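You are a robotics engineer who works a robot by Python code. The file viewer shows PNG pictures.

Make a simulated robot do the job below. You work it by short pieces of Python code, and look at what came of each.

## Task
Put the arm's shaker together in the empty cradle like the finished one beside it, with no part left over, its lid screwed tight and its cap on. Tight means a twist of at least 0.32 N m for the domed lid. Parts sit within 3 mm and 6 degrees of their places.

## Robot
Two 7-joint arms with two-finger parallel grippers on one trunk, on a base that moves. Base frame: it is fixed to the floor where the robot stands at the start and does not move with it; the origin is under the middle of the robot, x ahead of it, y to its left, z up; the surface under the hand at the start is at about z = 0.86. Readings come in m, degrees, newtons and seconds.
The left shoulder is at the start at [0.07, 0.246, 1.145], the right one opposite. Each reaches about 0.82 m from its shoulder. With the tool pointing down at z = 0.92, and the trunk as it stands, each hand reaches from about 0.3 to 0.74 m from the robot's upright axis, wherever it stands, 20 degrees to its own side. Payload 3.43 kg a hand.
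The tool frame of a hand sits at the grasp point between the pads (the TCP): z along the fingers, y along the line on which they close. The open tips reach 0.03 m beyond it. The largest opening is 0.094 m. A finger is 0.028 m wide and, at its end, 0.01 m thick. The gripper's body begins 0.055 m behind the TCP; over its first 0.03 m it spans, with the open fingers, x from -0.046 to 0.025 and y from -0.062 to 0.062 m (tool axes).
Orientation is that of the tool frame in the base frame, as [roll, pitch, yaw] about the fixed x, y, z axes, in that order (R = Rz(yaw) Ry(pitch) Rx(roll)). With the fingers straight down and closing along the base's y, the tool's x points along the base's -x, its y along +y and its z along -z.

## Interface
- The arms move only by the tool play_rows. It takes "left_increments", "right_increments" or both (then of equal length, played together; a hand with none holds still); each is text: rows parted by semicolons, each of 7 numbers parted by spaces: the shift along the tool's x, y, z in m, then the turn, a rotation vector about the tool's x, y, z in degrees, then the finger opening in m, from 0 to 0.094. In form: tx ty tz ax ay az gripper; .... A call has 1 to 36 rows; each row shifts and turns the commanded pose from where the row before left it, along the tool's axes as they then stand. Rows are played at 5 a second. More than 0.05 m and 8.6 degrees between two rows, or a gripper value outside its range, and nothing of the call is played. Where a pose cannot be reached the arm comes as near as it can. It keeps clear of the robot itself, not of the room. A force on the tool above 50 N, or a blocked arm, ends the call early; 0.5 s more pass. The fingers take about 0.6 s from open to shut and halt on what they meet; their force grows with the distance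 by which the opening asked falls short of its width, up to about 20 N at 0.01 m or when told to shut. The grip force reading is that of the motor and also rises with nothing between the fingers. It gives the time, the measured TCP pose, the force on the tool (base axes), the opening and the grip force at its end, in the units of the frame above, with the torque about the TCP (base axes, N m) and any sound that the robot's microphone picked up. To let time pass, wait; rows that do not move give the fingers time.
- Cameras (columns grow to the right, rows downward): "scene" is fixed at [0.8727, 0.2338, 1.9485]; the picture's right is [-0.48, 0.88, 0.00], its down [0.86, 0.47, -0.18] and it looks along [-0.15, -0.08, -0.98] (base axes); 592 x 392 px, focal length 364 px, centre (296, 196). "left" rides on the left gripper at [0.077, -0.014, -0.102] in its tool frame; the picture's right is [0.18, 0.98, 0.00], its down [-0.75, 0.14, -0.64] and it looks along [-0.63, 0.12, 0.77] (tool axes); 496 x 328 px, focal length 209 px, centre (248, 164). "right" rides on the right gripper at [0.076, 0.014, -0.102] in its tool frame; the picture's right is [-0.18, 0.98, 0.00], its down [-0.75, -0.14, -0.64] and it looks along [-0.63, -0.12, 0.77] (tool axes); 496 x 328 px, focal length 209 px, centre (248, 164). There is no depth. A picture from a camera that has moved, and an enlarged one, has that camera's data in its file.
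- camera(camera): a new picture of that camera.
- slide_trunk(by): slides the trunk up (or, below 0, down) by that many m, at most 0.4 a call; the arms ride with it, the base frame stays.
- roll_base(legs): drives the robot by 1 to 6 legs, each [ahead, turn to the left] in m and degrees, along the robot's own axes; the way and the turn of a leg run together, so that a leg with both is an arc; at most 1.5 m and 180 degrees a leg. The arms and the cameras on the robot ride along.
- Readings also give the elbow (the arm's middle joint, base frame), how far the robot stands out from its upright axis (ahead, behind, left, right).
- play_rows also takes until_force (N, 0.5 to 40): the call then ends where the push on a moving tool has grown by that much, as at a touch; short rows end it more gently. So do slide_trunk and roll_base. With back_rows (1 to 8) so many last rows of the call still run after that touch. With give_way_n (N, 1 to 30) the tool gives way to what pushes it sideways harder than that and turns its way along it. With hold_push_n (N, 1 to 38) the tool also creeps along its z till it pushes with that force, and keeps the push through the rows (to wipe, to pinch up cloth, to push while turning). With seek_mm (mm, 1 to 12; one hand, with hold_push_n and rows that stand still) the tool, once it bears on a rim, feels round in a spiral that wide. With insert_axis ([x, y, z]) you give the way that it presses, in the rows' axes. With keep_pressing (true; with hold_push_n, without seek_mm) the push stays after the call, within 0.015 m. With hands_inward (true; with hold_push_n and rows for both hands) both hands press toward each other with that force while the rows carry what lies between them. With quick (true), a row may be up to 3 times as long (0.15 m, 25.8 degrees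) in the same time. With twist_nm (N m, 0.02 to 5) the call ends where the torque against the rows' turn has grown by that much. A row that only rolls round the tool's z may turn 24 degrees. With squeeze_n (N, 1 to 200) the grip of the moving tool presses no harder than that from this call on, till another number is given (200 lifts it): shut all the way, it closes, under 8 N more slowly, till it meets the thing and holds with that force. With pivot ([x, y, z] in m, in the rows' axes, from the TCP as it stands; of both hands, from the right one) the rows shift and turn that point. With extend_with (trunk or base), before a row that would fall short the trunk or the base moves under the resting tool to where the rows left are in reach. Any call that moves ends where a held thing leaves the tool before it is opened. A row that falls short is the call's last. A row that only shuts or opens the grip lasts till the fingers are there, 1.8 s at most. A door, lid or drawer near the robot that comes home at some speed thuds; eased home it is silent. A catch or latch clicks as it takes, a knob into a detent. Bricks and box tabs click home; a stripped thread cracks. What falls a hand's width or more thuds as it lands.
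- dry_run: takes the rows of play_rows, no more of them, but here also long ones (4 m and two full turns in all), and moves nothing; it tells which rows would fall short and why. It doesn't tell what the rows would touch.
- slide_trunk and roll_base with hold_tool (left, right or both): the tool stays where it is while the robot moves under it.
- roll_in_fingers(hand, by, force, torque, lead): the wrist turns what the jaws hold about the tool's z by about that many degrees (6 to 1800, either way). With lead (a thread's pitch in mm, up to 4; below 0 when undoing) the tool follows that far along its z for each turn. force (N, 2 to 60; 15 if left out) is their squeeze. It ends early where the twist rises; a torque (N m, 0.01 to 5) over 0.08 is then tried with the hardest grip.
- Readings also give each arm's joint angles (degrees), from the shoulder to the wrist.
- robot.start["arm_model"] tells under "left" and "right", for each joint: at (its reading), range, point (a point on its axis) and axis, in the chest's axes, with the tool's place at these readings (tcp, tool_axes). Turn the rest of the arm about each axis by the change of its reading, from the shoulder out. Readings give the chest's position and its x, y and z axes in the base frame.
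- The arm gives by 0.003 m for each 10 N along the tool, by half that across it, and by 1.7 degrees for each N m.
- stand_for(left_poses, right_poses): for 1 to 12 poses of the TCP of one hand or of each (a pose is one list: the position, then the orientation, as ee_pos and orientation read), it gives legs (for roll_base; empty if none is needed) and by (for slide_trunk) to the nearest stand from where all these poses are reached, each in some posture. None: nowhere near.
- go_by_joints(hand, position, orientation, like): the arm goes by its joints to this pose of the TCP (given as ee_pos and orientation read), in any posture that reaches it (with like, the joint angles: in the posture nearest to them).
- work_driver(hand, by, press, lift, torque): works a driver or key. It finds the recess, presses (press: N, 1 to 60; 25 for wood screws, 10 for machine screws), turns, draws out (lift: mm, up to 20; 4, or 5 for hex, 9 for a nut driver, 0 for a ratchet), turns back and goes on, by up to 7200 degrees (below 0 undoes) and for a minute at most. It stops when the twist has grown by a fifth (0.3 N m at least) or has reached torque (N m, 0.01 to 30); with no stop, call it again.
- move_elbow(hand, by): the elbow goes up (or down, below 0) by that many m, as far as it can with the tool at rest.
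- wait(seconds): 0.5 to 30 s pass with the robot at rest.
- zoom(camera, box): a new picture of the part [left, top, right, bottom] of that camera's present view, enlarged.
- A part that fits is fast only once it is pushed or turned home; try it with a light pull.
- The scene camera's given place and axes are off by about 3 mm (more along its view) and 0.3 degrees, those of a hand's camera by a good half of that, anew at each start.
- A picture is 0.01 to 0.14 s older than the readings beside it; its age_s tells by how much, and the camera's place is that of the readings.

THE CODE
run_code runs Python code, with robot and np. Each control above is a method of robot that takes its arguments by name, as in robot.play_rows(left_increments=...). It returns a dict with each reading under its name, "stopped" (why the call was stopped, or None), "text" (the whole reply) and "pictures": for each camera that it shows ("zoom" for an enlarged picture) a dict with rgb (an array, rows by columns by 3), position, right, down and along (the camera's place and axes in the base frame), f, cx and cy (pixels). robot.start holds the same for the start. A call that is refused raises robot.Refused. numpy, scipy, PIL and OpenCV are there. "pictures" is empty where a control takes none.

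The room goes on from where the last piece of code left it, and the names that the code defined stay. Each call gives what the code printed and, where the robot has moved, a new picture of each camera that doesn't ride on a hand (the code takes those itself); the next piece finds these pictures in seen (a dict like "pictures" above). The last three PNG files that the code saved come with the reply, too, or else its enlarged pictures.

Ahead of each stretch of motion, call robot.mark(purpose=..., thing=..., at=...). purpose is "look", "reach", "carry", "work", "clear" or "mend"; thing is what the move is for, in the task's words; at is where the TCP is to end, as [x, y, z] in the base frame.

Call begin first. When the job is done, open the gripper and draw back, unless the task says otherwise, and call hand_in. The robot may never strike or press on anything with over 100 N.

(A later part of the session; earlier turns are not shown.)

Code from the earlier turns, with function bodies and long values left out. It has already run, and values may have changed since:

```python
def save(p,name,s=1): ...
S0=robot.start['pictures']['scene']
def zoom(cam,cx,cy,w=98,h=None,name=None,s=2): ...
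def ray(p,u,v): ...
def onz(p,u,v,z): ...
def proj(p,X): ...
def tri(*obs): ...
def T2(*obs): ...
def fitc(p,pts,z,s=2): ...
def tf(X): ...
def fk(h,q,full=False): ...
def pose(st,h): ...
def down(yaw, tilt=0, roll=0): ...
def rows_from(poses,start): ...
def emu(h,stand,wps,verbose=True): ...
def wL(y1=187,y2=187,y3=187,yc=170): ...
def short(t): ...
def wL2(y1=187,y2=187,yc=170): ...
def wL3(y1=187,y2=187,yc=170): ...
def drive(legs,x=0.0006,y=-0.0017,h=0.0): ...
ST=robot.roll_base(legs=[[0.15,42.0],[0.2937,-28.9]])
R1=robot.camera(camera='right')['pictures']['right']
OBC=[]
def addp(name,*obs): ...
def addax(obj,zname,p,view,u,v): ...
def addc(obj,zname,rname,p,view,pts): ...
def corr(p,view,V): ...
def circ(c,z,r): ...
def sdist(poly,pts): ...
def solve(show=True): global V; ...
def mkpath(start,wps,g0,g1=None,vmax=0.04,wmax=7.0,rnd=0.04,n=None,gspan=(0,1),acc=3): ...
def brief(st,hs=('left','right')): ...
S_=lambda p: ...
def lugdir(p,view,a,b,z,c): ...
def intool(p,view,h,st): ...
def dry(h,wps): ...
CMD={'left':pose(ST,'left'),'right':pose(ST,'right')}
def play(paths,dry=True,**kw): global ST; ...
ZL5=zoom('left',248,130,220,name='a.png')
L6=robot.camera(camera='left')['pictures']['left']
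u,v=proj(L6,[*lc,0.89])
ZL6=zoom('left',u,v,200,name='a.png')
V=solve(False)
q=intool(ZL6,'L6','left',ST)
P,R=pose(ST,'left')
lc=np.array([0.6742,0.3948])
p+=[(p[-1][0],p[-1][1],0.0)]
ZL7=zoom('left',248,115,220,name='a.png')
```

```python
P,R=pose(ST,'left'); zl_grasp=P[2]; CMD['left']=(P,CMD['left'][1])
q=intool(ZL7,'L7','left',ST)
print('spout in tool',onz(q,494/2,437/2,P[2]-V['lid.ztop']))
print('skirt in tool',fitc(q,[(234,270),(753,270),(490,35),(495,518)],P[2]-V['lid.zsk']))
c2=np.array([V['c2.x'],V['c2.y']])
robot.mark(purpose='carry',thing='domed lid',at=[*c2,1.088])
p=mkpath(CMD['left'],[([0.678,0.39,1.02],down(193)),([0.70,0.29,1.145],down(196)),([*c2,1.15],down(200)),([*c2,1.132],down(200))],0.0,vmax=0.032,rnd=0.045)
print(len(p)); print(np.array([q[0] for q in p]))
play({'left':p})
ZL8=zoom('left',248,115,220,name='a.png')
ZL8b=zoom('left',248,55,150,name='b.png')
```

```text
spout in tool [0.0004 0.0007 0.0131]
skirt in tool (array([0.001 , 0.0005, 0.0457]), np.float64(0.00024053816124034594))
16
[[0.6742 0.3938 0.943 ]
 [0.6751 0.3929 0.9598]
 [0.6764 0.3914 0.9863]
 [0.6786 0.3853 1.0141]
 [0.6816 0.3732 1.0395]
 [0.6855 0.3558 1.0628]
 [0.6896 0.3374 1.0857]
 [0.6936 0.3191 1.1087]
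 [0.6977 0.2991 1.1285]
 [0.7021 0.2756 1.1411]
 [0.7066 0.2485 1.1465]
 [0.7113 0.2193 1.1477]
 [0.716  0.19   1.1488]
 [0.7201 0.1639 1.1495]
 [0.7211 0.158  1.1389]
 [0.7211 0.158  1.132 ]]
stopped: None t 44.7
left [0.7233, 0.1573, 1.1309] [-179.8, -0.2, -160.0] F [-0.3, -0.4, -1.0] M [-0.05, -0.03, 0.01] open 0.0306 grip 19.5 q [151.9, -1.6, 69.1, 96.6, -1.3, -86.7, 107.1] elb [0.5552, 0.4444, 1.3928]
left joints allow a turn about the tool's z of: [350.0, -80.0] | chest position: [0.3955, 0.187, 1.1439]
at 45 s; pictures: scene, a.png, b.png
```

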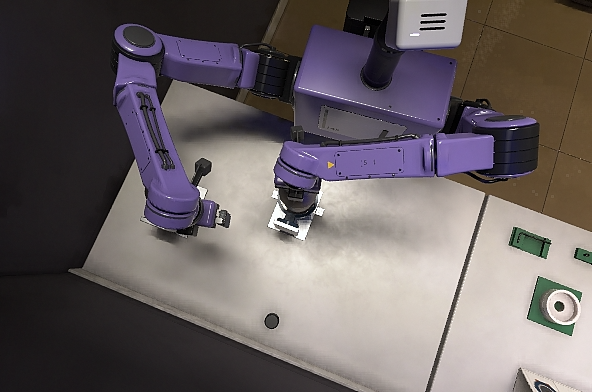

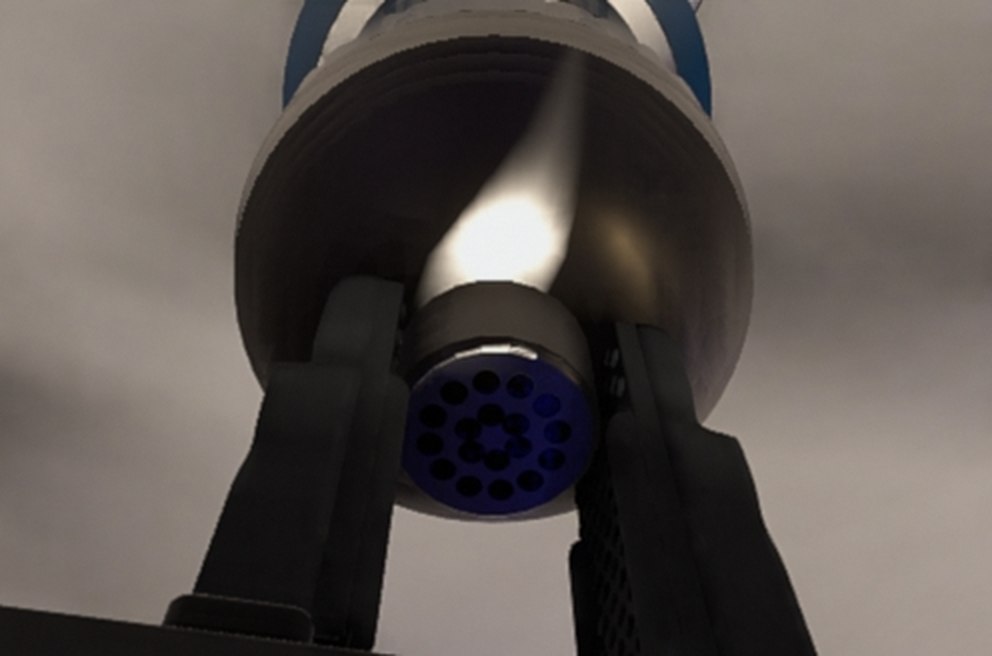

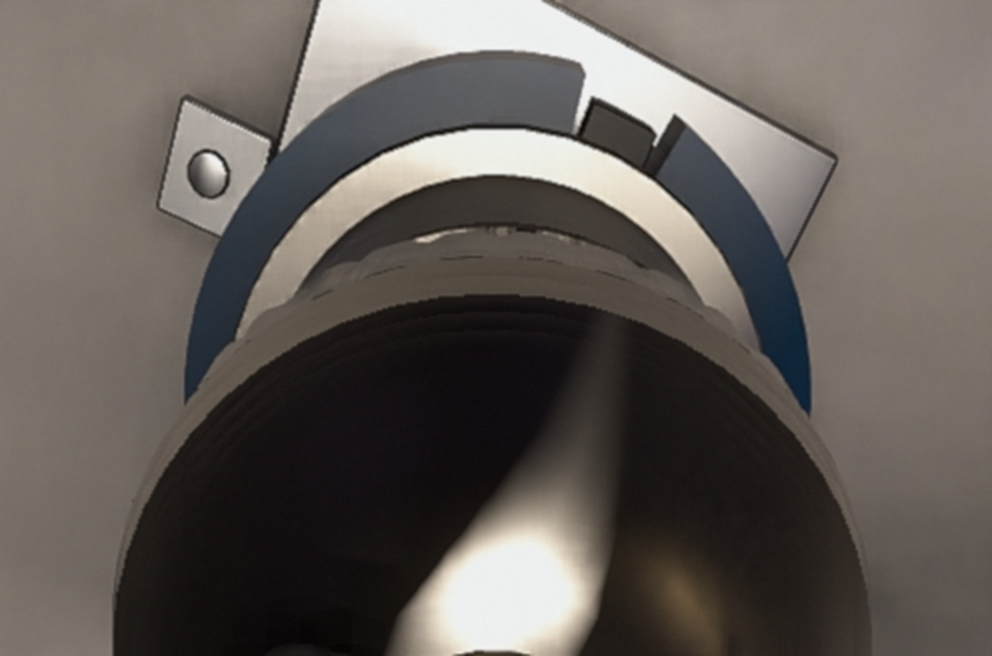

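```python
addc('ring','ring.z','ring.ro',ZL8b,'L8',[(185,390),(811,400),(275,160),(745,190),(490,60)])
addc('c2','c2.zf','cup.rf',ZL8b,'L8',[(236,330),(495,126),(758,340),(320,197),(690,210)])
addc('c2','c2.zr','cup.rr',ZL8b,'L8',[(495,226)])
addp('p_plate',(ZL8b,'L8',833,160))
V=solve(False); print({k:round(V[k],4) for k in V if k.startswith(('c2','ring','viewL8'))})
P,R=pose(ST,'left'); dz=P[2]-zl_grasp
q=corr(ZL8,'L8',V)
print('spout',onz(q,494/2,437/2,V['lid.ztop']+dz))
print('skirt',fitc(q,[(234,270),(753,270),(492,36),(495,521)],V['lid.zsk']+dz))
q=corr(ZL8b,'L8',V)
print('flange',fitc(q,[(236,330),(495,126),(758,340),(320,197),(690,210)],V['c2.zf']))
print('neck foot',fitc(q,[(300,285),(495,175),(700,295),(380,210),(615,212)],V['c2.zf']))
print(P)
```

```text
{'ring.x': np.float64(0.7213), 'ring.y': np.float64(0.1575), 'ring.z': np.float64(0.9726), 'ring.ro': np.float64(0.057), 'ring.ri': np.float64(0.0446), 'c2.x': np.float64(0.7216), 'c2.y': np.float64(0.1573), 'c2.zr': np.float64(1.0231), 'c2.zl': np.float64(0.9964), 'c2.zf': np.float64(0.9768), 'viewL8_0': np.float64(0.0002), 'viewL8_1': np.float64(0.0004), 'viewL8_2': np.float64(0.0003), 'viewL8_3': np.float64(-0.001), 'viewL8_4': np.float64(0.0004), 'viewL8_5': np.float64(0.0003)}
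spout [0.7234 0.1581 1.1178]
skirt (array([0.723 , 0.1577, 0.0464]), np.float64(0.0001497236867670157))
flange (array([0.7216, 0.1573, 0.0489]), np.float64(0.00020507558447987323))
neck foot (array([0.7227, 0.158 , 0.0434]), np.float64(0.00028097934614747244))
[0.7233 0.1573 1.1309]
at 45 s; pictures: none, as the robot has not moved
```

```python
P,R=pose(ST,'left'); Rn=CMD['left'][1]; CMD['left']=(P,Rn)
t=P[:2]+[-0.0015,-0.0004]
robot.mark(purpose='carry',thing='domed lid',at=[*t,1.088])
zs=np.r_[np.arange(P[2]-0.005,1.102,-0.005),np.arange(1.102,1.079,-0.0025)]
p=[(np.array([*(P[:2]+(t-P[:2])*min(1,(i+1)/2)),z]),Rn,0.0) for i,z in enumerate(zs)]
play({'left':p},until_force=4)
ZL9=zoom('left',248,115,220,name='a.png')
```

```text
stopped: stopped in row 13 (left hand): the force on the tool changed by as much as was asked; the commanded pose now lies on the row's line, as far along as the tool got t 47.8
left [0.7208, 0.1578, 1.0913] [-179.9, -0.2, -160.0] F [1.7, 0.9, 0.5] M [0.06, 0.01, 0.01] open 0.0306 grip 20.1 q [149.9, -3.1, 67.4, 100.6, -6.2, -79.1, 106.0] elb [0.568, 0.4351, 1.3851]
left joints allow a turn about the tool's z of: [350.0, -90.0] | chest position: [0.3959, 0.1874, 1.1438] | stopped in row 13 (left hand): the force on the tool changed by as much as was asked; the commanded pose now lies on the row's line, as far along as the tool got
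at 48 s; pictures: scene, a.png
```

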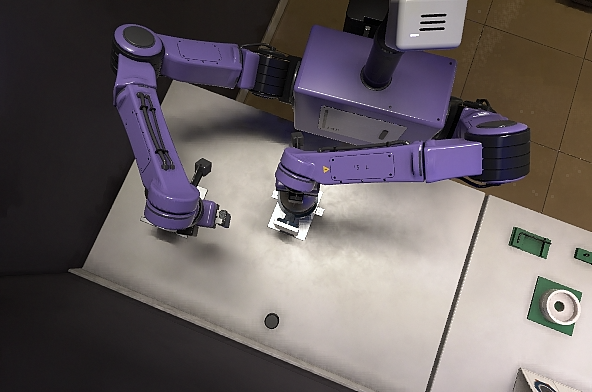

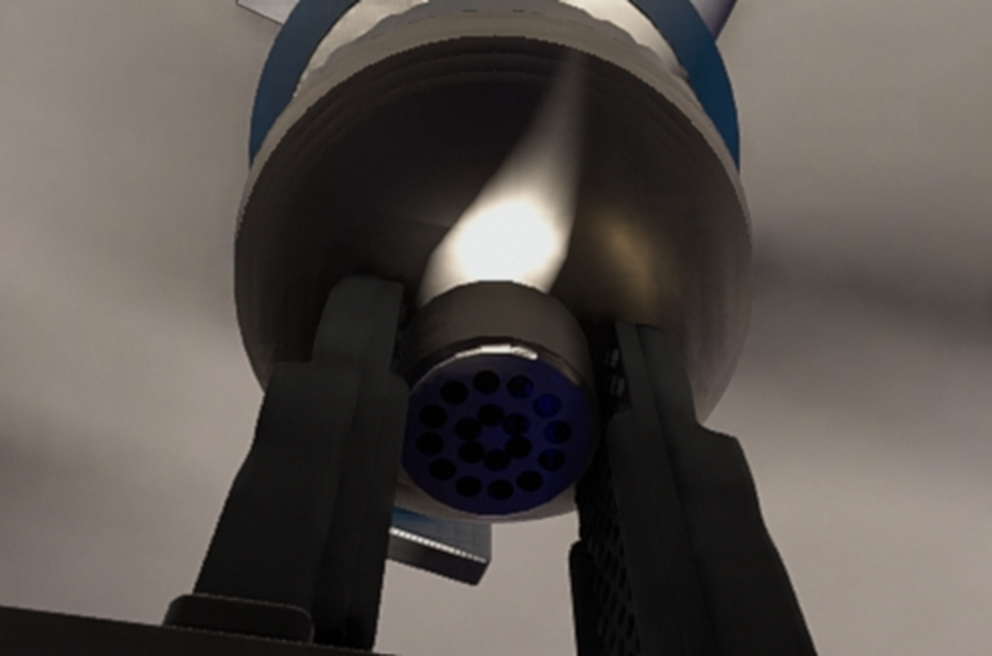

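```python
P,R=pose(ST,'left')
robot.mark(purpose='work',thing='domed lid',at=[P[0],P[1],1.085])
turns=[6,12]+[15]*16+[12]
rows='; '.join('0 0 0 0 0 %.1f 0'%a for a in turns); print(sum(turns))
print(robot.dry_run(left_increments=rows)['text'])
ST=robot.play_rows(left_increments=rows,hold_push_n=4,twist_nm=0.25); print(ST['text'])
CMD['left']=pose(ST,'left')
ZL10=zoom('left',248,115,220,name='a.png')
```

```text
270
every row is in reach
time_s: 52.1
left_ee_pos: [0.7199, 0.1567, 1.0878]
left_orientation: [-179.8, 0.0, -69.9]
left_force: [2.6, -1.3, 0.6]
left_moment: [-0.02, -0.11, 0.07]
left_opening: 0.0306
left_grasp_force: 19.7
left_joint angles: [95.2, -0.8, 107.8, 101.0, -30.9, -135.1, -108.7]
left_elbow: [0.6905, 0.4769, 1.1789]
right_ee_pos: [0.8908, 0.0099, 1.1694]
right_orientation: [-179.8, 0.1, -160.0]
right_force: [-0.4, -0.5, 0.0]
right_moment: [0.01, 0.0, -0.02]
right_opening: 0.0938
right_grasp_force: 0.0
right_joint angles: [150.4, 56.7, 53.4, 104.2, -14.7, -123.3, 75.7]
right_elbow: [0.6733, -0.2386, 1.2884]
left joints allow a turn about the tool's z of: [80.0, -360.0]
trunk travel left (down, up): [-0.724, 0.116]
robot x, y, heading: [0.3942, 0.1862, 13.3]
stands out: [0.493, 0.272, 0.309, 0.554]
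chest position: [0.396, 0.1871, 1.1438]
chest axes: [[0.9741, 0.2261, -0.0004], [-0.2261, 0.9741, 0.0004], [0.0005, -0.0003, 1.0]]
at 52 s; pictures: scene, a.png
```

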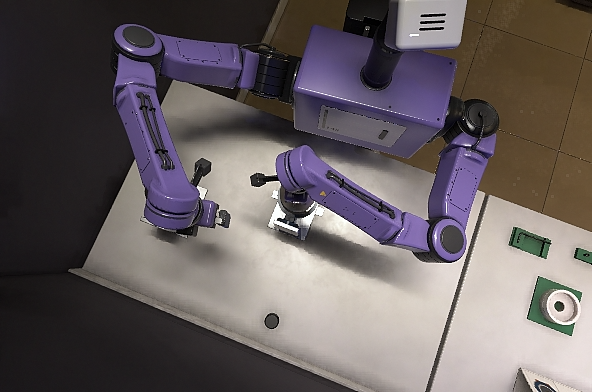

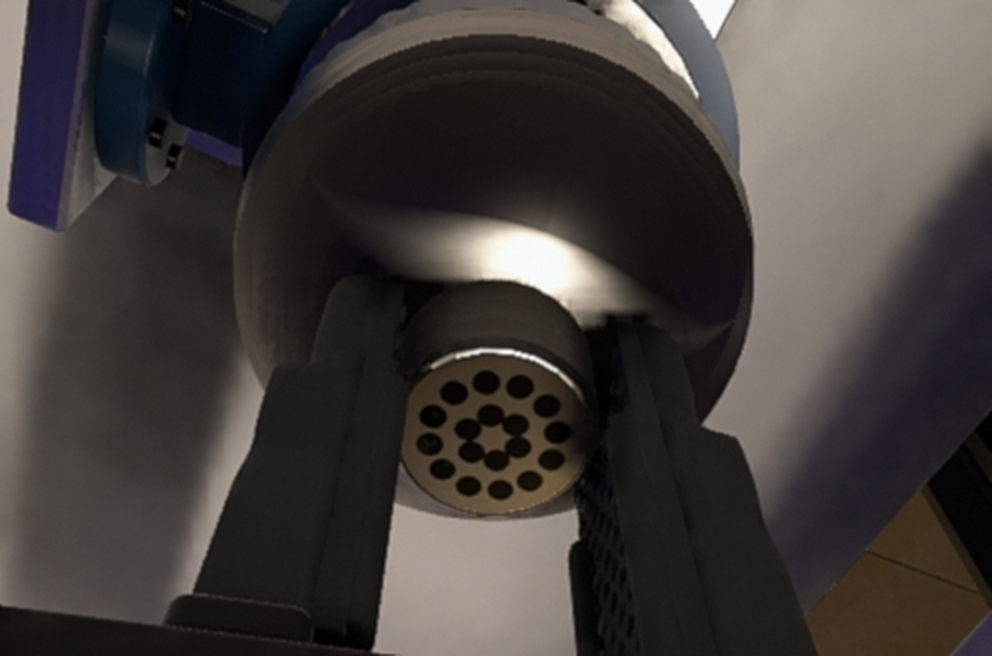

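```python
turns=[8,12,12,12,12,8]
rows='; '.join('0 0 0 0 0 %.1f 0'%a for a in turns); print(sum(turns))
t=robot.dry_run(left_increments=rows)['text']; print(t)
assert t.startswith('every')
ST=robot.play_rows(left_increments=rows,hold_push_n=4,twist_nm=0.25); brief(ST,['left'])
CMD['left']=pose(ST,'left')
ZL11=zoom('left',248,115,220,name='a.png')
```

```text
64
every row is in reach
stopped: None t 53.8
left [0.7203, 0.1578, 1.0865] [-179.9, -0.2, -133.9] F [-0.2, -1.9, -0.1] M [0.02, -0.15, 0.03] open 0.0306 grip 20.3 q [84.9, -4.6, 115.0, 101.0, -23.6, -155.7, -155.8] elb [0.6973, 0.4582, 1.1327]
left joints allow a turn about the tool's z of: [20.0, -360.0] | chest position: [0.3958, 0.187, 1.1438]
at 54 s; pictures: scene, a.png
```

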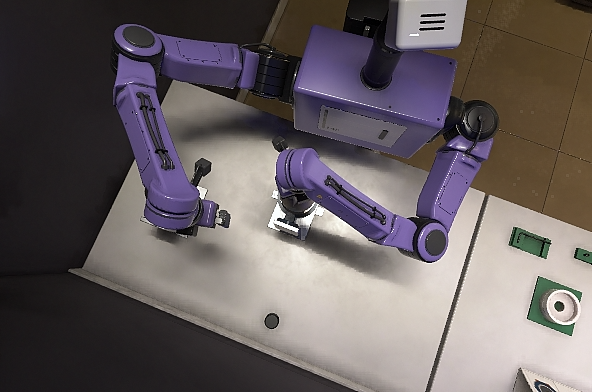

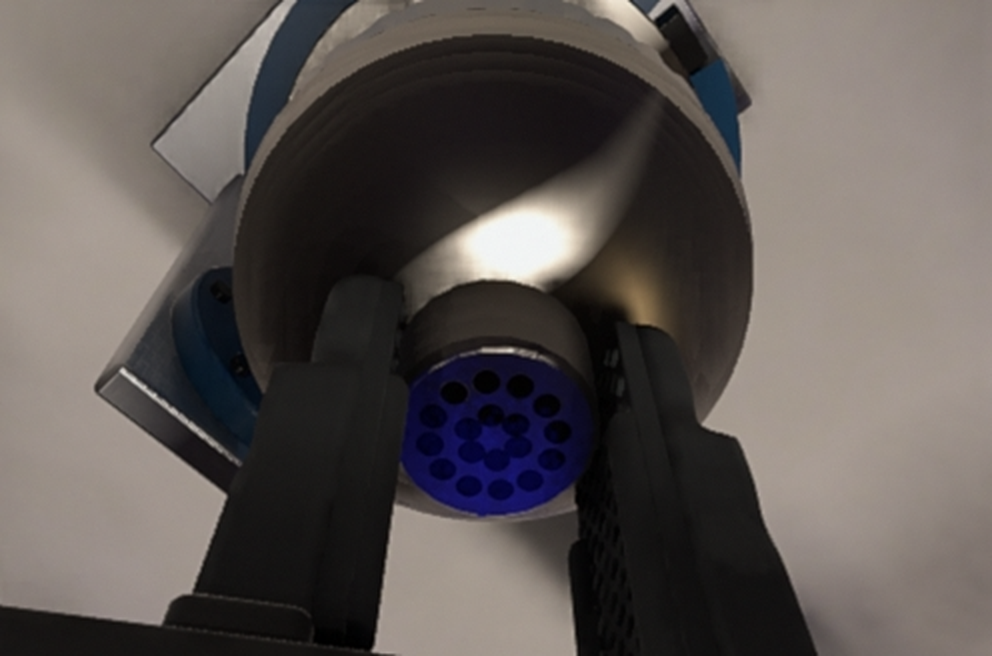

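```python
P,R=pose(ST,'left')
robot.mark(purpose='work',thing='domed lid',at=[P[0],P[1],1.085])
back=[-12]+[-24]*11+[-12]
rows='0 0 0 0 0 0 0.043; '+'; '.join('0 0 0 0 0 %.1f 0.043'%a for a in back)+'; 0 0 0 0 0 0 0.043'; print(sum(back))
t=robot.dry_run(left_increments=rows)['text']; print(t)
assert t.startswith('every')
ST=robot.play_rows(left_increments=rows); brief(ST,['left'])
CMD['left']=pose(ST,'left')
ZL12=zoom('left',248,115,220,name='a.png')
```

```text
-288
every row is in reach
stopped: None t 57.5
left [0.7202, 0.1578, 1.0863] [-179.8, -0.3, 154.3] F [0.1, 0.3, 0.6] M [-0.01, 0.03, -0.04] open 0.0429 grip 0.0 q [153.3, -4.9, 64.8, 100.8, -2.5, -76.7, 56.3] elb [0.5553, 0.4262, 1.3943]
left joints allow a turn about the tool's z of: [310.0, -130.0] | chest position: [0.396, 0.1876, 1.1438]
at 57 s; pictures: scene, a.png
```

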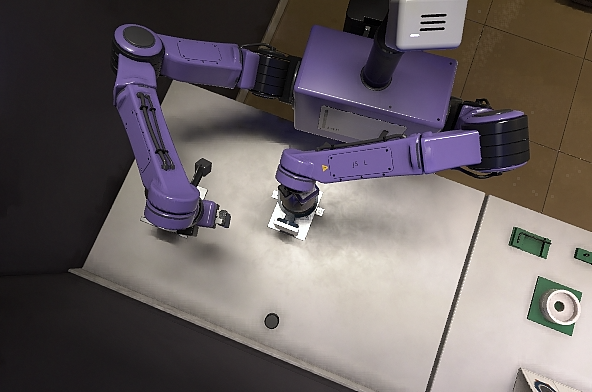

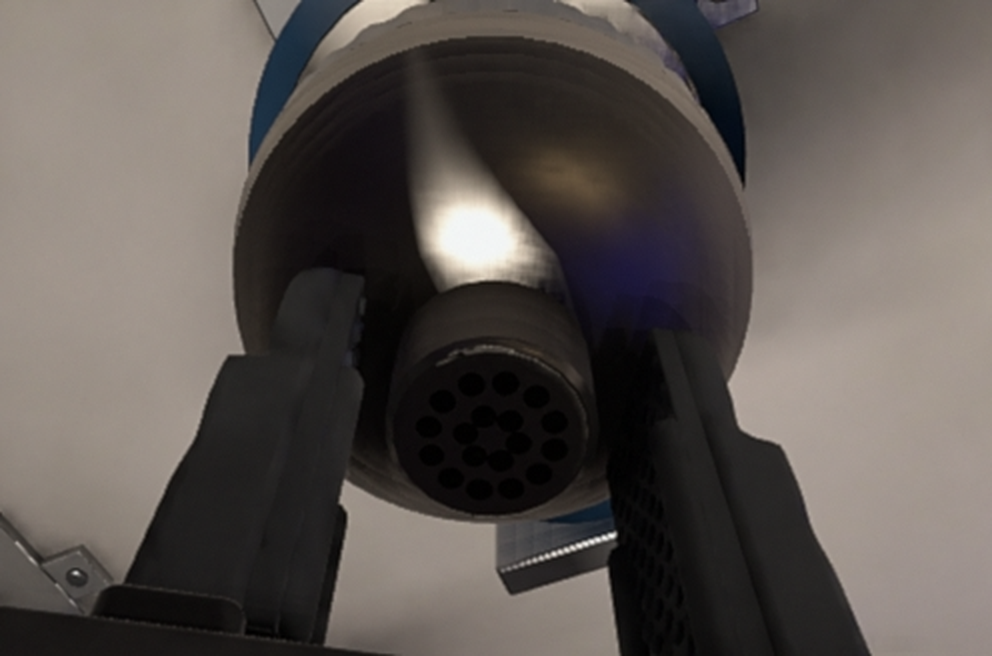

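```python
turns=[5]+[9]*30
rows='0 0 0 0 0 0 0; '+'; '.join('0 0 0 0 0 %.1f 0'%a for a in turns); print(sum(turns))
t=robot.dry_run(left_increments=rows)['text']; print(t)
assert t.startswith('every')
ST=robot.play_rows(left_increments=rows,hold_push_n=4,twist_nm=0.25); brief(ST,['left'])
CMD['left']=pose(ST,'left')
ZL13=zoom('left',248,115,220,name='a.png')
```

```text
275
every row is in reach
stopped: None t 65.0
left [0.7199, 0.1566, 1.0832] [179.9, 0.0, -120.8] F [0.0, -0.8, 2.8] M [0.02, -0.13, 0.09] open 0.0311 grip 20.2 q [94.3, -0.8, 107.8, 101.1, -31.5, -135.2, -159.6] elb [0.6959, 0.4755, 1.1724]
left joints allow a turn about the tool's z of: [30.0, -360.0] | chest position: [0.395, 0.1869, 1.1446]
at 65 s; pictures: scene, a.png
```

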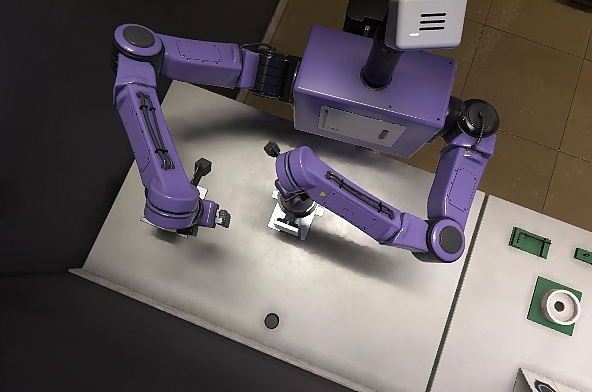

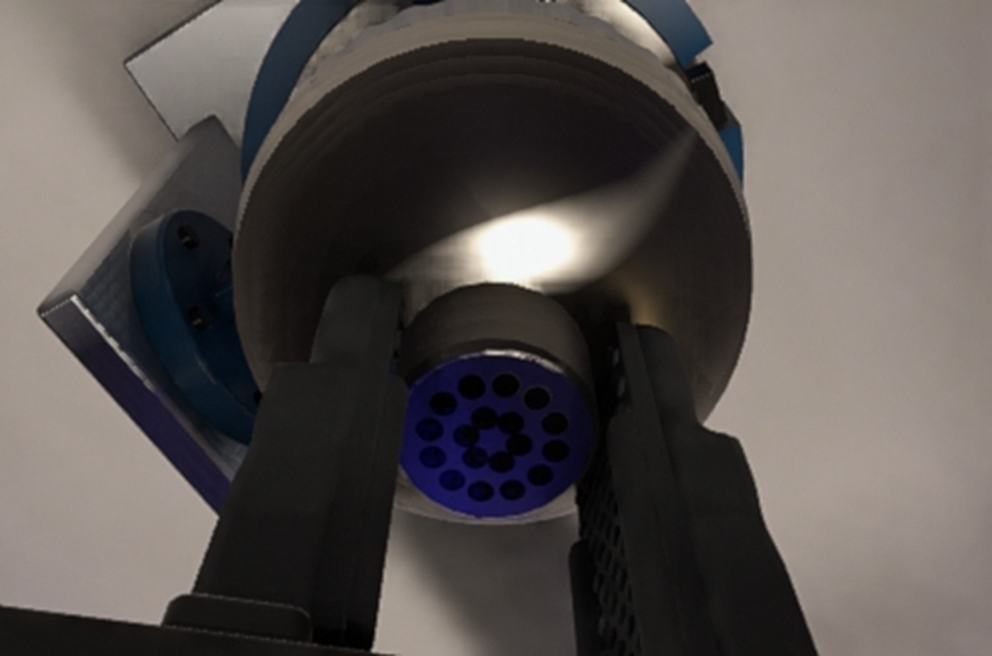

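```python
rows='; '.join('0 0 0 0 0 %.1f 0'%a for a in [5,6,6,5,0,0])
t=robot.dry_run(left_increments=rows)['text']; print(t)
assert t.startswith('every')
ST=robot.play_rows(left_increments=rows,hold_push_n=4,twist_nm=0.35); brief(ST,['left'])
CMD['left']=pose(ST,'left')
ZL14=zoom('left',248,115,220,name='a.png')
```

```text
every row is in reach
stopped: None t 66.3
left [0.7196, 0.1569, 1.0829] [-180.0, -0.1, -142.8] F [1.8, -0.3, 2.3] M [0.01, 0.02, 0.06] open 0.0311 grip 20.4 q [88.9, -2.8, 111.6, 101.2, -28.8, -145.2, -173.6] elb [0.7, 0.4691, 1.1468]
left_mean force: [0.8, -0.75, 3.26] | right_mean force: [-0.68, 0.04, -0.1] | left joints allow a turn about the tool's z of: [10.0, -360.0] | chest position: [0.3951, 0.187, 1.1446]
at 66 s; pictures: scene, a.png
```

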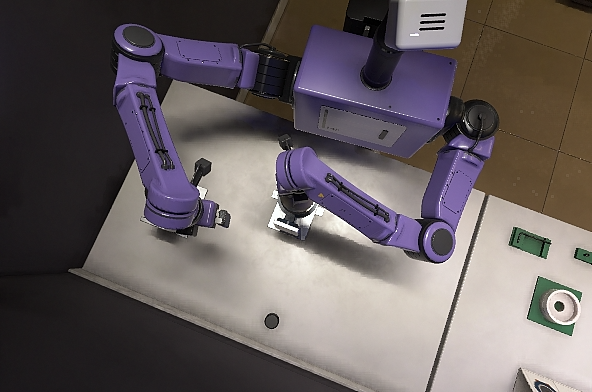

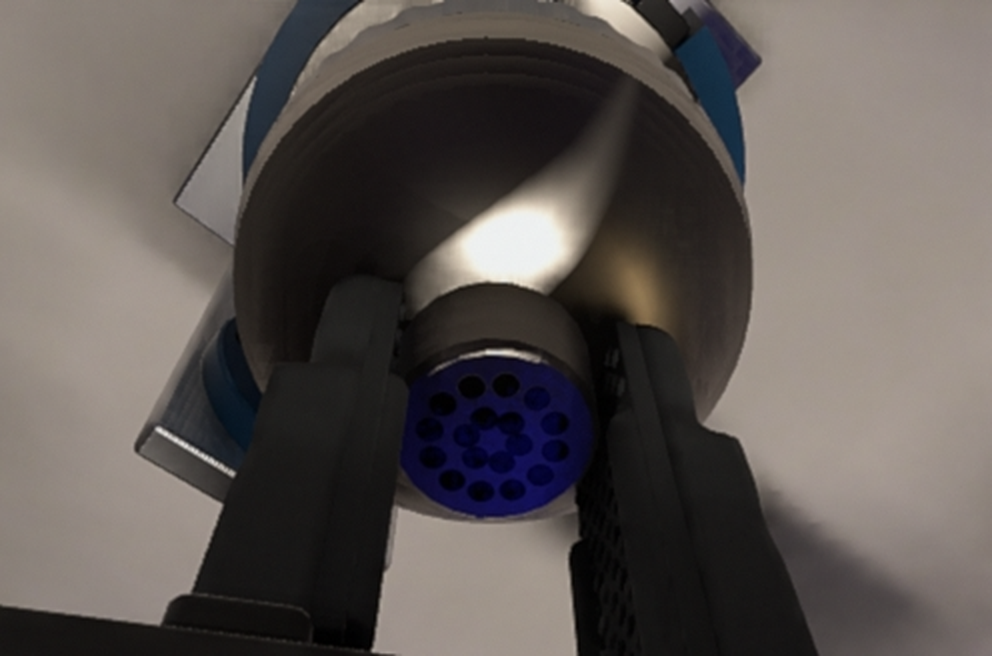

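```python
back=[-12]+[-24]*8+[-12]
rows='0 0 0 0 0 0 0.043; '+'; '.join('0 0 0 0 0 %.1f 0.043'%a for a in back); print(sum(back))
t=robot.dry_run(left_increments=rows)['text']; print(t)
assert t.startswith('every')
ST=robot.play_rows(left_increments=rows); brief(ST,['left'])
ZL15=zoom('left',248,115,220,name='a.png')
turns=[4]+[7]*28
rows='0 0 0 0 0 0 0; '+'; '.join('0 0 0 0 0 %.1f 0'%a for a in turns); print(sum(turns))
t=robot.dry_run(left_increments=rows)['text']; print(t)
assert t.startswith('every')
ST=robot.play_rows(left_increments=rows,hold_push_n=4,twist_nm=0.33); brief(ST,['left'])
CMD['left']=pose(ST,'left')
ZL16=zoom('left',248,115,220,name='b.png')
```

```text
-216
every row is in reach
stopped: None t 69.3
left [0.7205, 0.1562, 1.0817] [-179.8, 0.0, 73.3] F [0.1, -0.1, 0.8] M [0.0, 0.0, 0.02] open 0.0431 grip 0.1 q [139.1, 0.1, 74.4, 101.2, -17.1, -84.8, -9.6] elb [0.6015, 0.4588, 1.3578]
left joints allow a turn about the tool's z of: [230.0, -210.0] | chest position: [0.3952, 0.1874, 1.1451]
200
every row is in reach
stopped: stopped in row 14 (left hand): the torque grew by the amount asked; the commanded pose is now the measured one t 73.6
left [0.7193, 0.1575, 1.0807] [180.0, -0.2, -8.9] F [-1.8, 1.3, 2.6] M [0.08, 0.05, -0.09] open 0.0308 grip 19.8 q [120.8, 2.8, 87.8, 101.3, -28.6, -101.0, -74.5] elb [0.6544, 0.4836, 1.2947]
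left joints allow a turn about the tool's z of: [140.0, -290.0] | chest position: [0.3953, 0.1884, 1.1443] | stopped in row 14 (left hand): the torque grew by the amount asked; the commanded pose is now the measured one
at 74 s; pictures: scene, a.png, b.png
```

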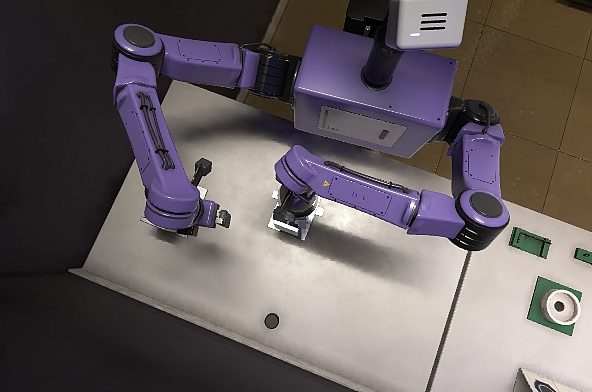

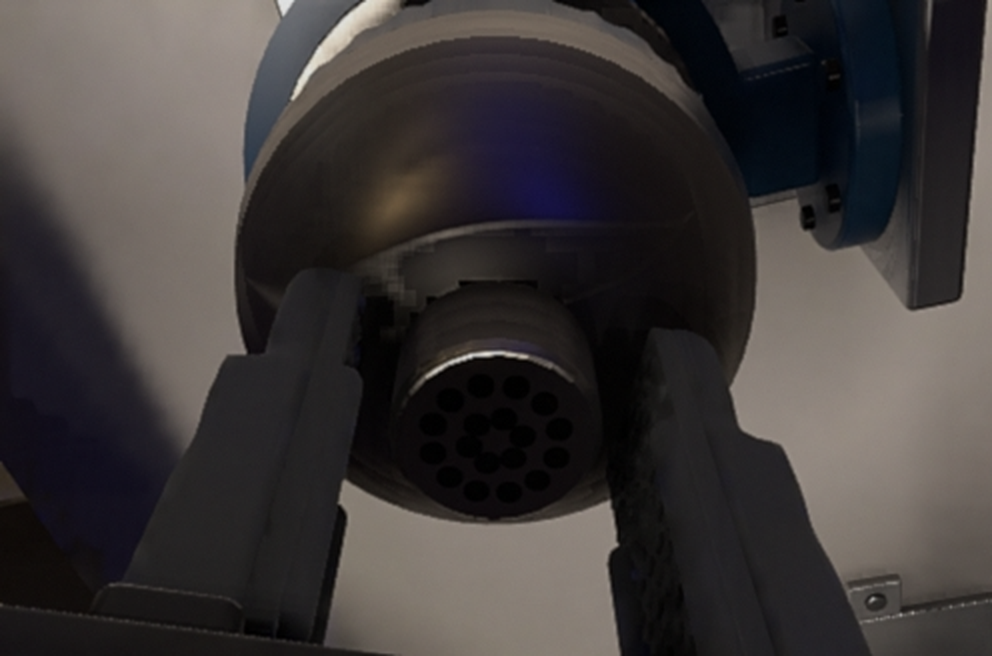

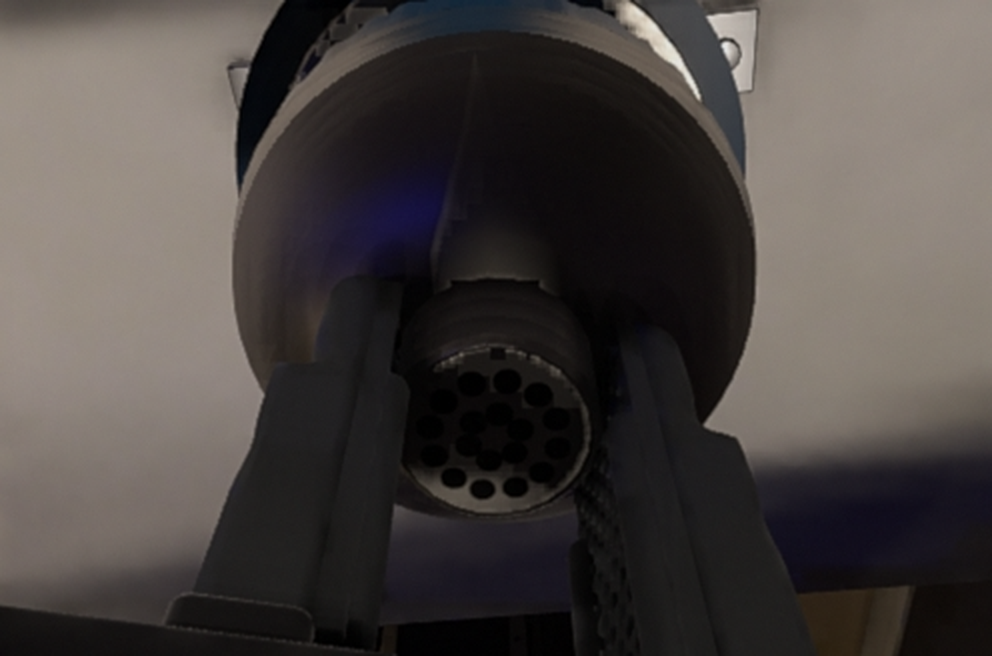

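```python
rows='; '.join('0 0 0 0 0 %.1f 0'%a for a in [1.2]*5+[0,0])
ST=robot.play_rows(left_increments=rows,twist_nm=0.6); brief(ST,['left'])
CMD['left']=pose(ST,'left')
ZL17=zoom('left',248,115,220,name='a.png')
```

```text
stopped: None t 75.9
left [0.7204, 0.156, 1.0819] [-180.0, 0.1, -14.1] F [0.0, 0.7, 0.3] M [0.01, 0.02, 0.31] open 0.0309 grip 19.9 q [119.7, 2.9, 88.6, 101.2, -29.0, -102.2, -78.7] elb [0.6579, 0.4856, 1.2876]
left_mean force: [-0.1, 0.3, 0.12] | right_mean force: [-0.23, -0.16, -0.08] | left joints allow a turn about the tool's z of: [140.0, -300.0] | chest position: [0.3955, 0.1883, 1.1443]
at 76 s; pictures: scene, a.png
```

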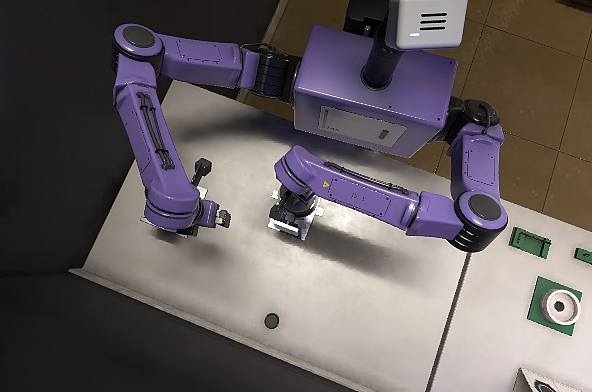

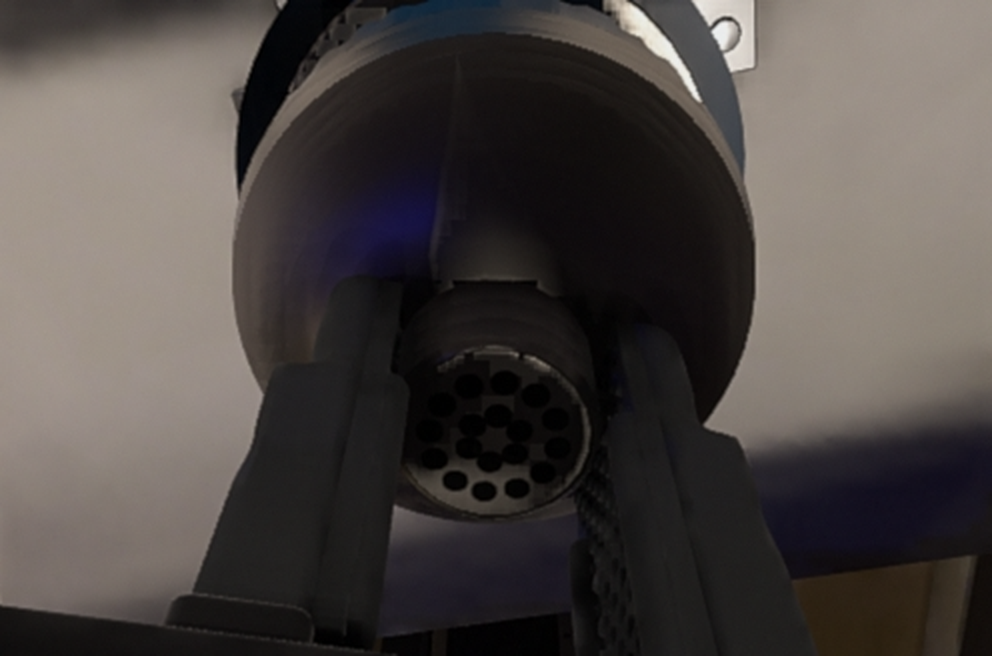

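```python
rows='; '.join('0 0 0 0 0 %.1f 0'%a for a in [1.5]*4+[0])
ST=robot.play_rows(left_increments=rows,twist_nm=0.25); brief(ST,['left'])
CMD['left']=pose(ST,'left')
ZL18=zoom('left',248,115,220,name='a.png')
```

```text
stopped: None t 77.1
left [0.7201, 0.1562, 1.0819] [180.0, -0.1, -20.2] F [0.7, 0.0, 0.2] M [-0.02, -0.02, 0.29] open 0.0313 grip 19.5 q [118.4, 2.9, 89.6, 101.3, -29.5, -103.5, -83.7] elb [0.6589, 0.4898, 1.2815]
left joints allow a turn about the tool's z of: [130.0, -310.0] | chest position: [0.3955, 0.1883, 1.1443]
at 77 s; pictures: scene, a.png
```

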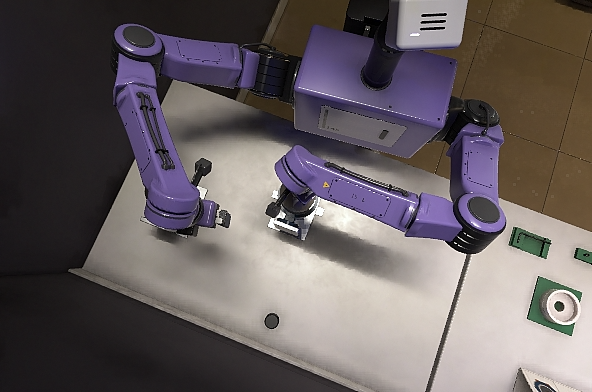

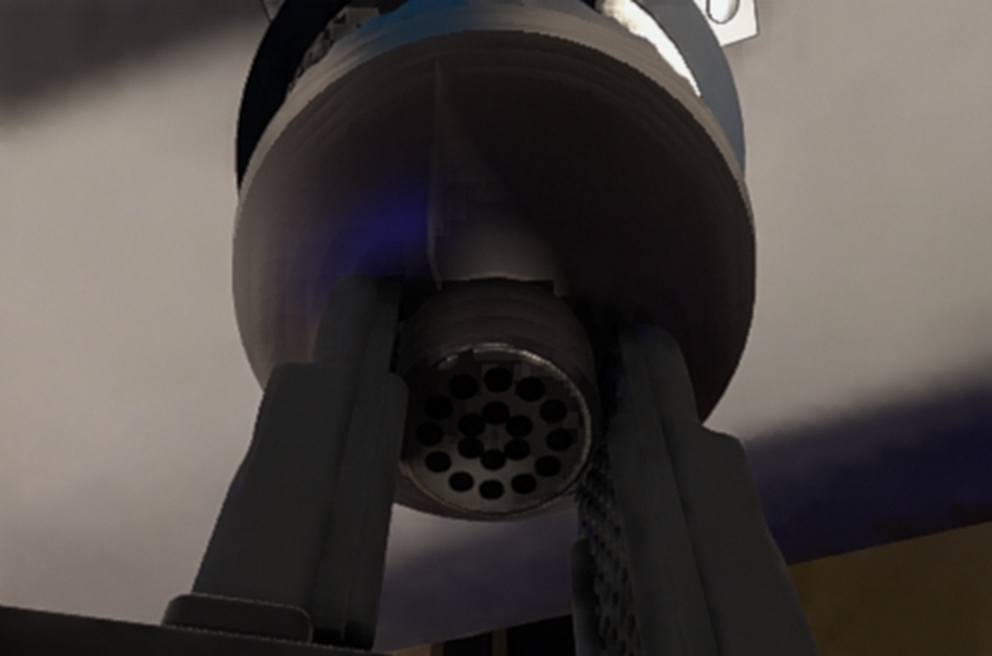

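```python
rows='; '.join('0 0 0 0 0 %.1f 0'%a for a in [0,0,0]+[1.5]*6+[0])
ST=robot.play_rows(left_increments=rows,hold_push_n=25,twist_nm=0.3); brief(ST,['left'])
CMD['left']=pose(ST,'left')
ZL19=zoom('left',248,115,220,name='a.png')
```

```text
stopped: stopped in row 10 (left hand): the torque grew by the amount asked; the commanded pose is now the measured one t 80.6
left [0.7201, 0.157, 1.0786] [-180.0, -0.1, -28.0] F [-2.3, 0.8, 0.4] M [0.01, 0.13, -0.07] open 0.0313 grip 19.8 q [116.9, 3.0, 90.5, 101.4, -30.4, -104.7, -90.4] elb [0.6638, 0.4904, 1.2748]
left joints allow a turn about the tool's z of: [130.0, -310.0] | chest position: [0.3952, 0.1884, 1.1439] | stopped in row 10 (left hand): the torque grew by the amount asked; the commanded pose is now the measured one
at 81 s; pictures: scene, a.png
```

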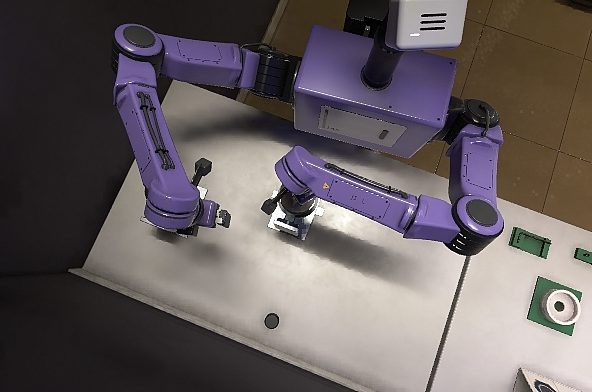

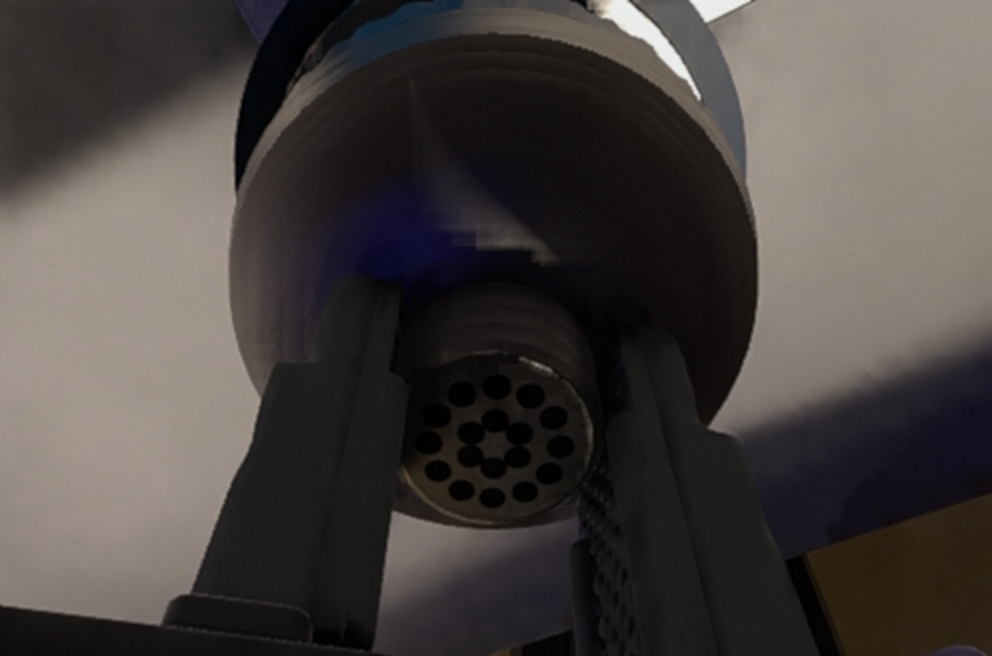

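```python
rows='; '.join('0 0 0 0 0 %.1f 0'%a for a in [0,0]+[1.2]*5+[0,0])
ST=robot.play_rows(left_increments=rows,hold_push_n=25,twist_nm=0.52); brief(ST,['left'])
CMD['left']=pose(ST,'left')
ZL20=zoom('left',248,115,220,name='a.png')
```

```text
stopped: stopped in row 6 (left hand): the torque grew by the amount asked; the commanded pose is now the measured one t 82.1
left [0.7203, 0.157, 1.0786] [180.0, -0.1, -28.7] F [-2.8, 1.3, 3.1] M [-0.01, 0.19, -0.12] open 0.0312 grip 20.0 q [117.0, 3.0, 90.4, 101.4, -30.5, -104.4, -91.4] elb [0.6638, 0.4904, 1.2748]
left joints allow a turn about the tool's z of: [120.0, -320.0] | chest position: [0.3952, 0.1884, 1.1438] | stopped in row 6 (left hand): the torque grew by the amount asked; the commanded pose is now the measured one
at 82 s; pictures: scene, a.png
```

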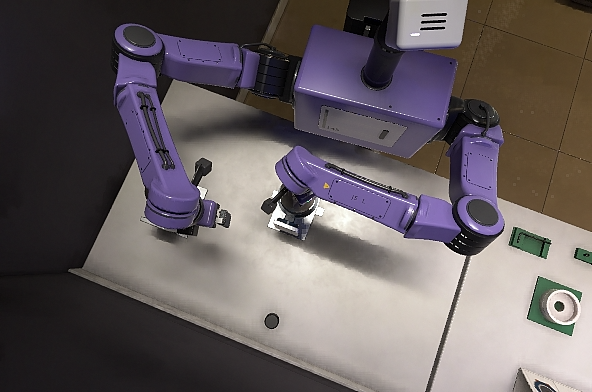

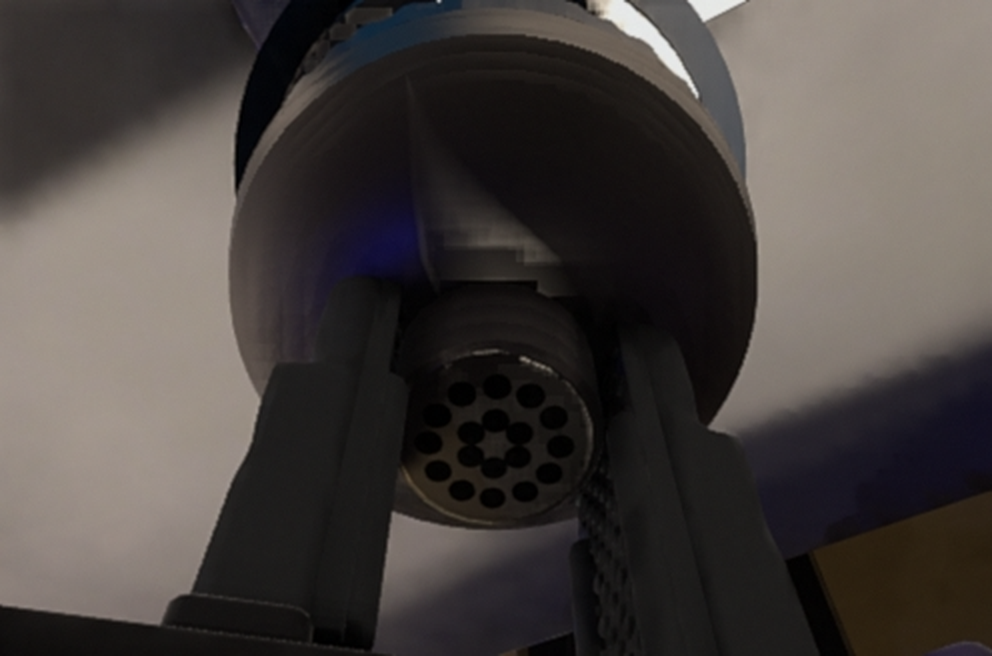

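```python
P,R=pose(ST,'left'); q=intool(ZL20,'L20','left',ST)
print('spout in tool (z for x=0.0004):',[(z,onz(q,493/2,444/2,z)) for z in (0.009,0.010,0.011)])
parkL=[0.76,0.44,1.16]
robot.mark(purpose='clear',thing='domed lid',at=parkL)
p=[(P,R,0.05)]+mkpath((P,R),[([P[0],P[1],1.145],R),(parkL,down(10))],0.05,vmax=0.036,rnd=0.03)
print(np.array([q[0] for q in p]))
play({'left':p})
Zc4=zoom('scene',297,195,90,name='a.png')
```

```text
spout in tool (z for x=0.0004): [(0.009, array([ 0.0013, -0.0027,  0.009 ])), (0.01, array([ 0.0007, -0.0026,  0.01  ])), (0.011, array([ 0.    , -0.0025,  0.011 ]))]
[[0.7203 0.157  1.0786]
 [0.7203 0.157  1.0865]
 [0.7203 0.157  1.1057]
 [0.7208 0.1607 1.1327]
 [0.7238 0.182  1.1461]
 [0.7285 0.2154 1.1481]
 [0.7332 0.2489 1.1499]
 [0.7379 0.2824 1.1516]
 [0.7426 0.316  1.1534]
 [0.7473 0.3495 1.1552]
 [0.752  0.383  1.157 ]
 [0.7562 0.4132 1.1586]
 [0.7589 0.4322 1.1596]
 [0.76   0.44   1.16  ]]
stopped: None t 86.0
left [0.7613, 0.4401, 1.159] [179.8, 0.0, 10.0] F [0.0, 0.2, -0.2] M [-0.02, 0.01, -0.02] open 0.0501 grip 0.1 q [131.0, 47.7, 78.4, 109.9, -15.5, -122.4, -78.8] elb [0.5258, 0.6705, 1.2838]
left joints allow a turn about the tool's z of: [130.0, -290.0] | chest position: [0.3955, 0.1885, 1.1445]
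at 86 s; pictures: scene, a.png
```

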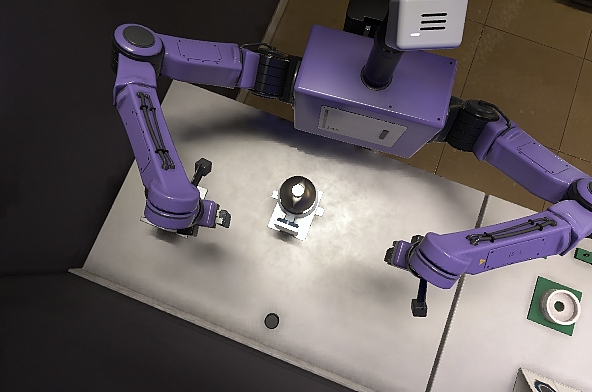

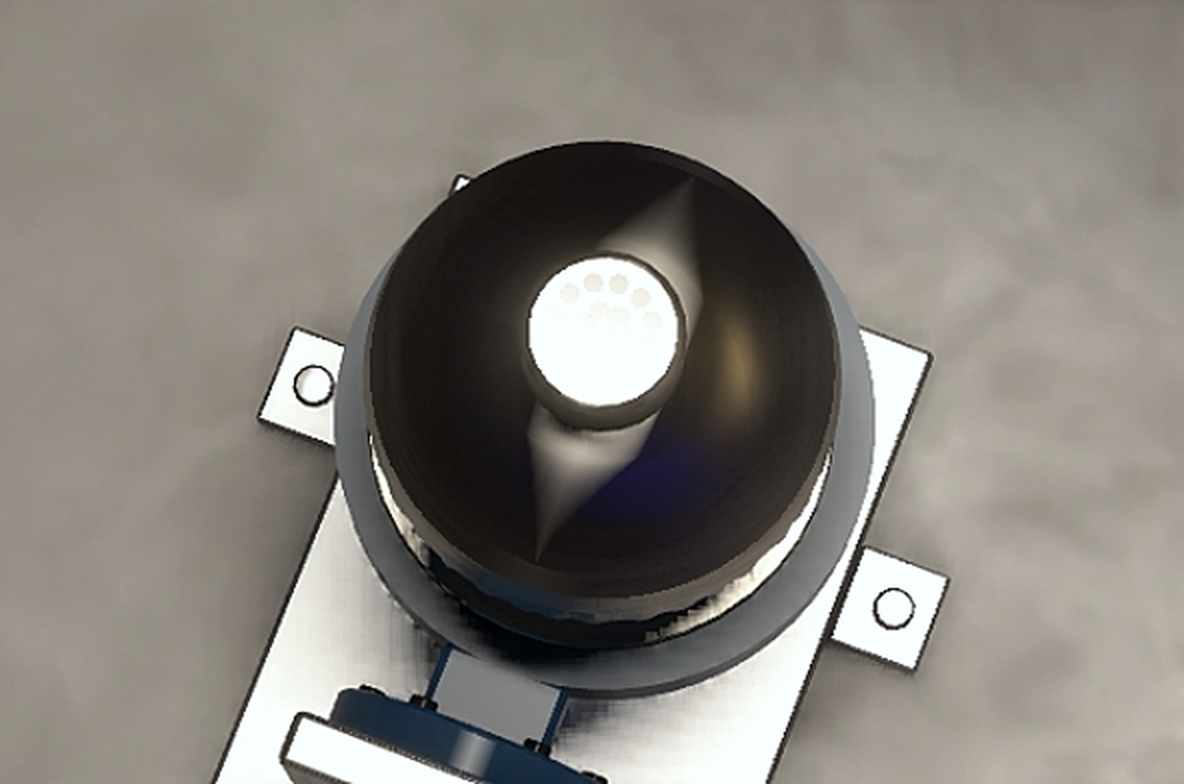

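```python
print('cap',tf([V['cap.x'],V['cap.y'],0]))
qR=corr(R1,'R1',V); qS=S_(S0)
print('lip foot',tf(onz(qR,104/2,296/2,0.8613)),tf(onz(qR,886/2,237/2,0.8613)))
X,e=tri((qR,73/2,324/2),(qS,137/2,541/2)); print('lip top corner',tf(X),e)
print('spout',onz(S_(Zc4),604/2,331/2,1.069),fitc(S_(Zc4),[(370,370),(604,141),(836,370),(604,597)],1.031))
cp=np.array([V['cap.x'],V['cap.y']])
print(dry('right',[([1.0,0.19,1.05],down(195)),([*cp,0.95],down(192)),([*cp,0.90],down(192)),([1.04,0.25,0.96],down(192)),([0.88,0.2,1.13],down(192)),([*c2,1.15],down(192)),([*c2,1.08],down(192)),([*c2,1.2],down(192))]))
Zw=zoom('scene',270,330,150,name='a.png')
```

```text
cap [1.0789 0.1226 0.    ]
lip foot [ 1.1492 -0.4553  0.8613] [1.1471 0.6007 0.8613]
lip top corner [ 1.1545 -0.4586  0.9177] [0.0007281722238992385, 0.0007281722238991298]
spout [0.7212 0.1568 1.069 ] (array([0.7212, 0.1567, 0.046 ]), np.float64(0.00011233447332317792))
every row is in reach
at 86 s; pictures: scene, a.png
```

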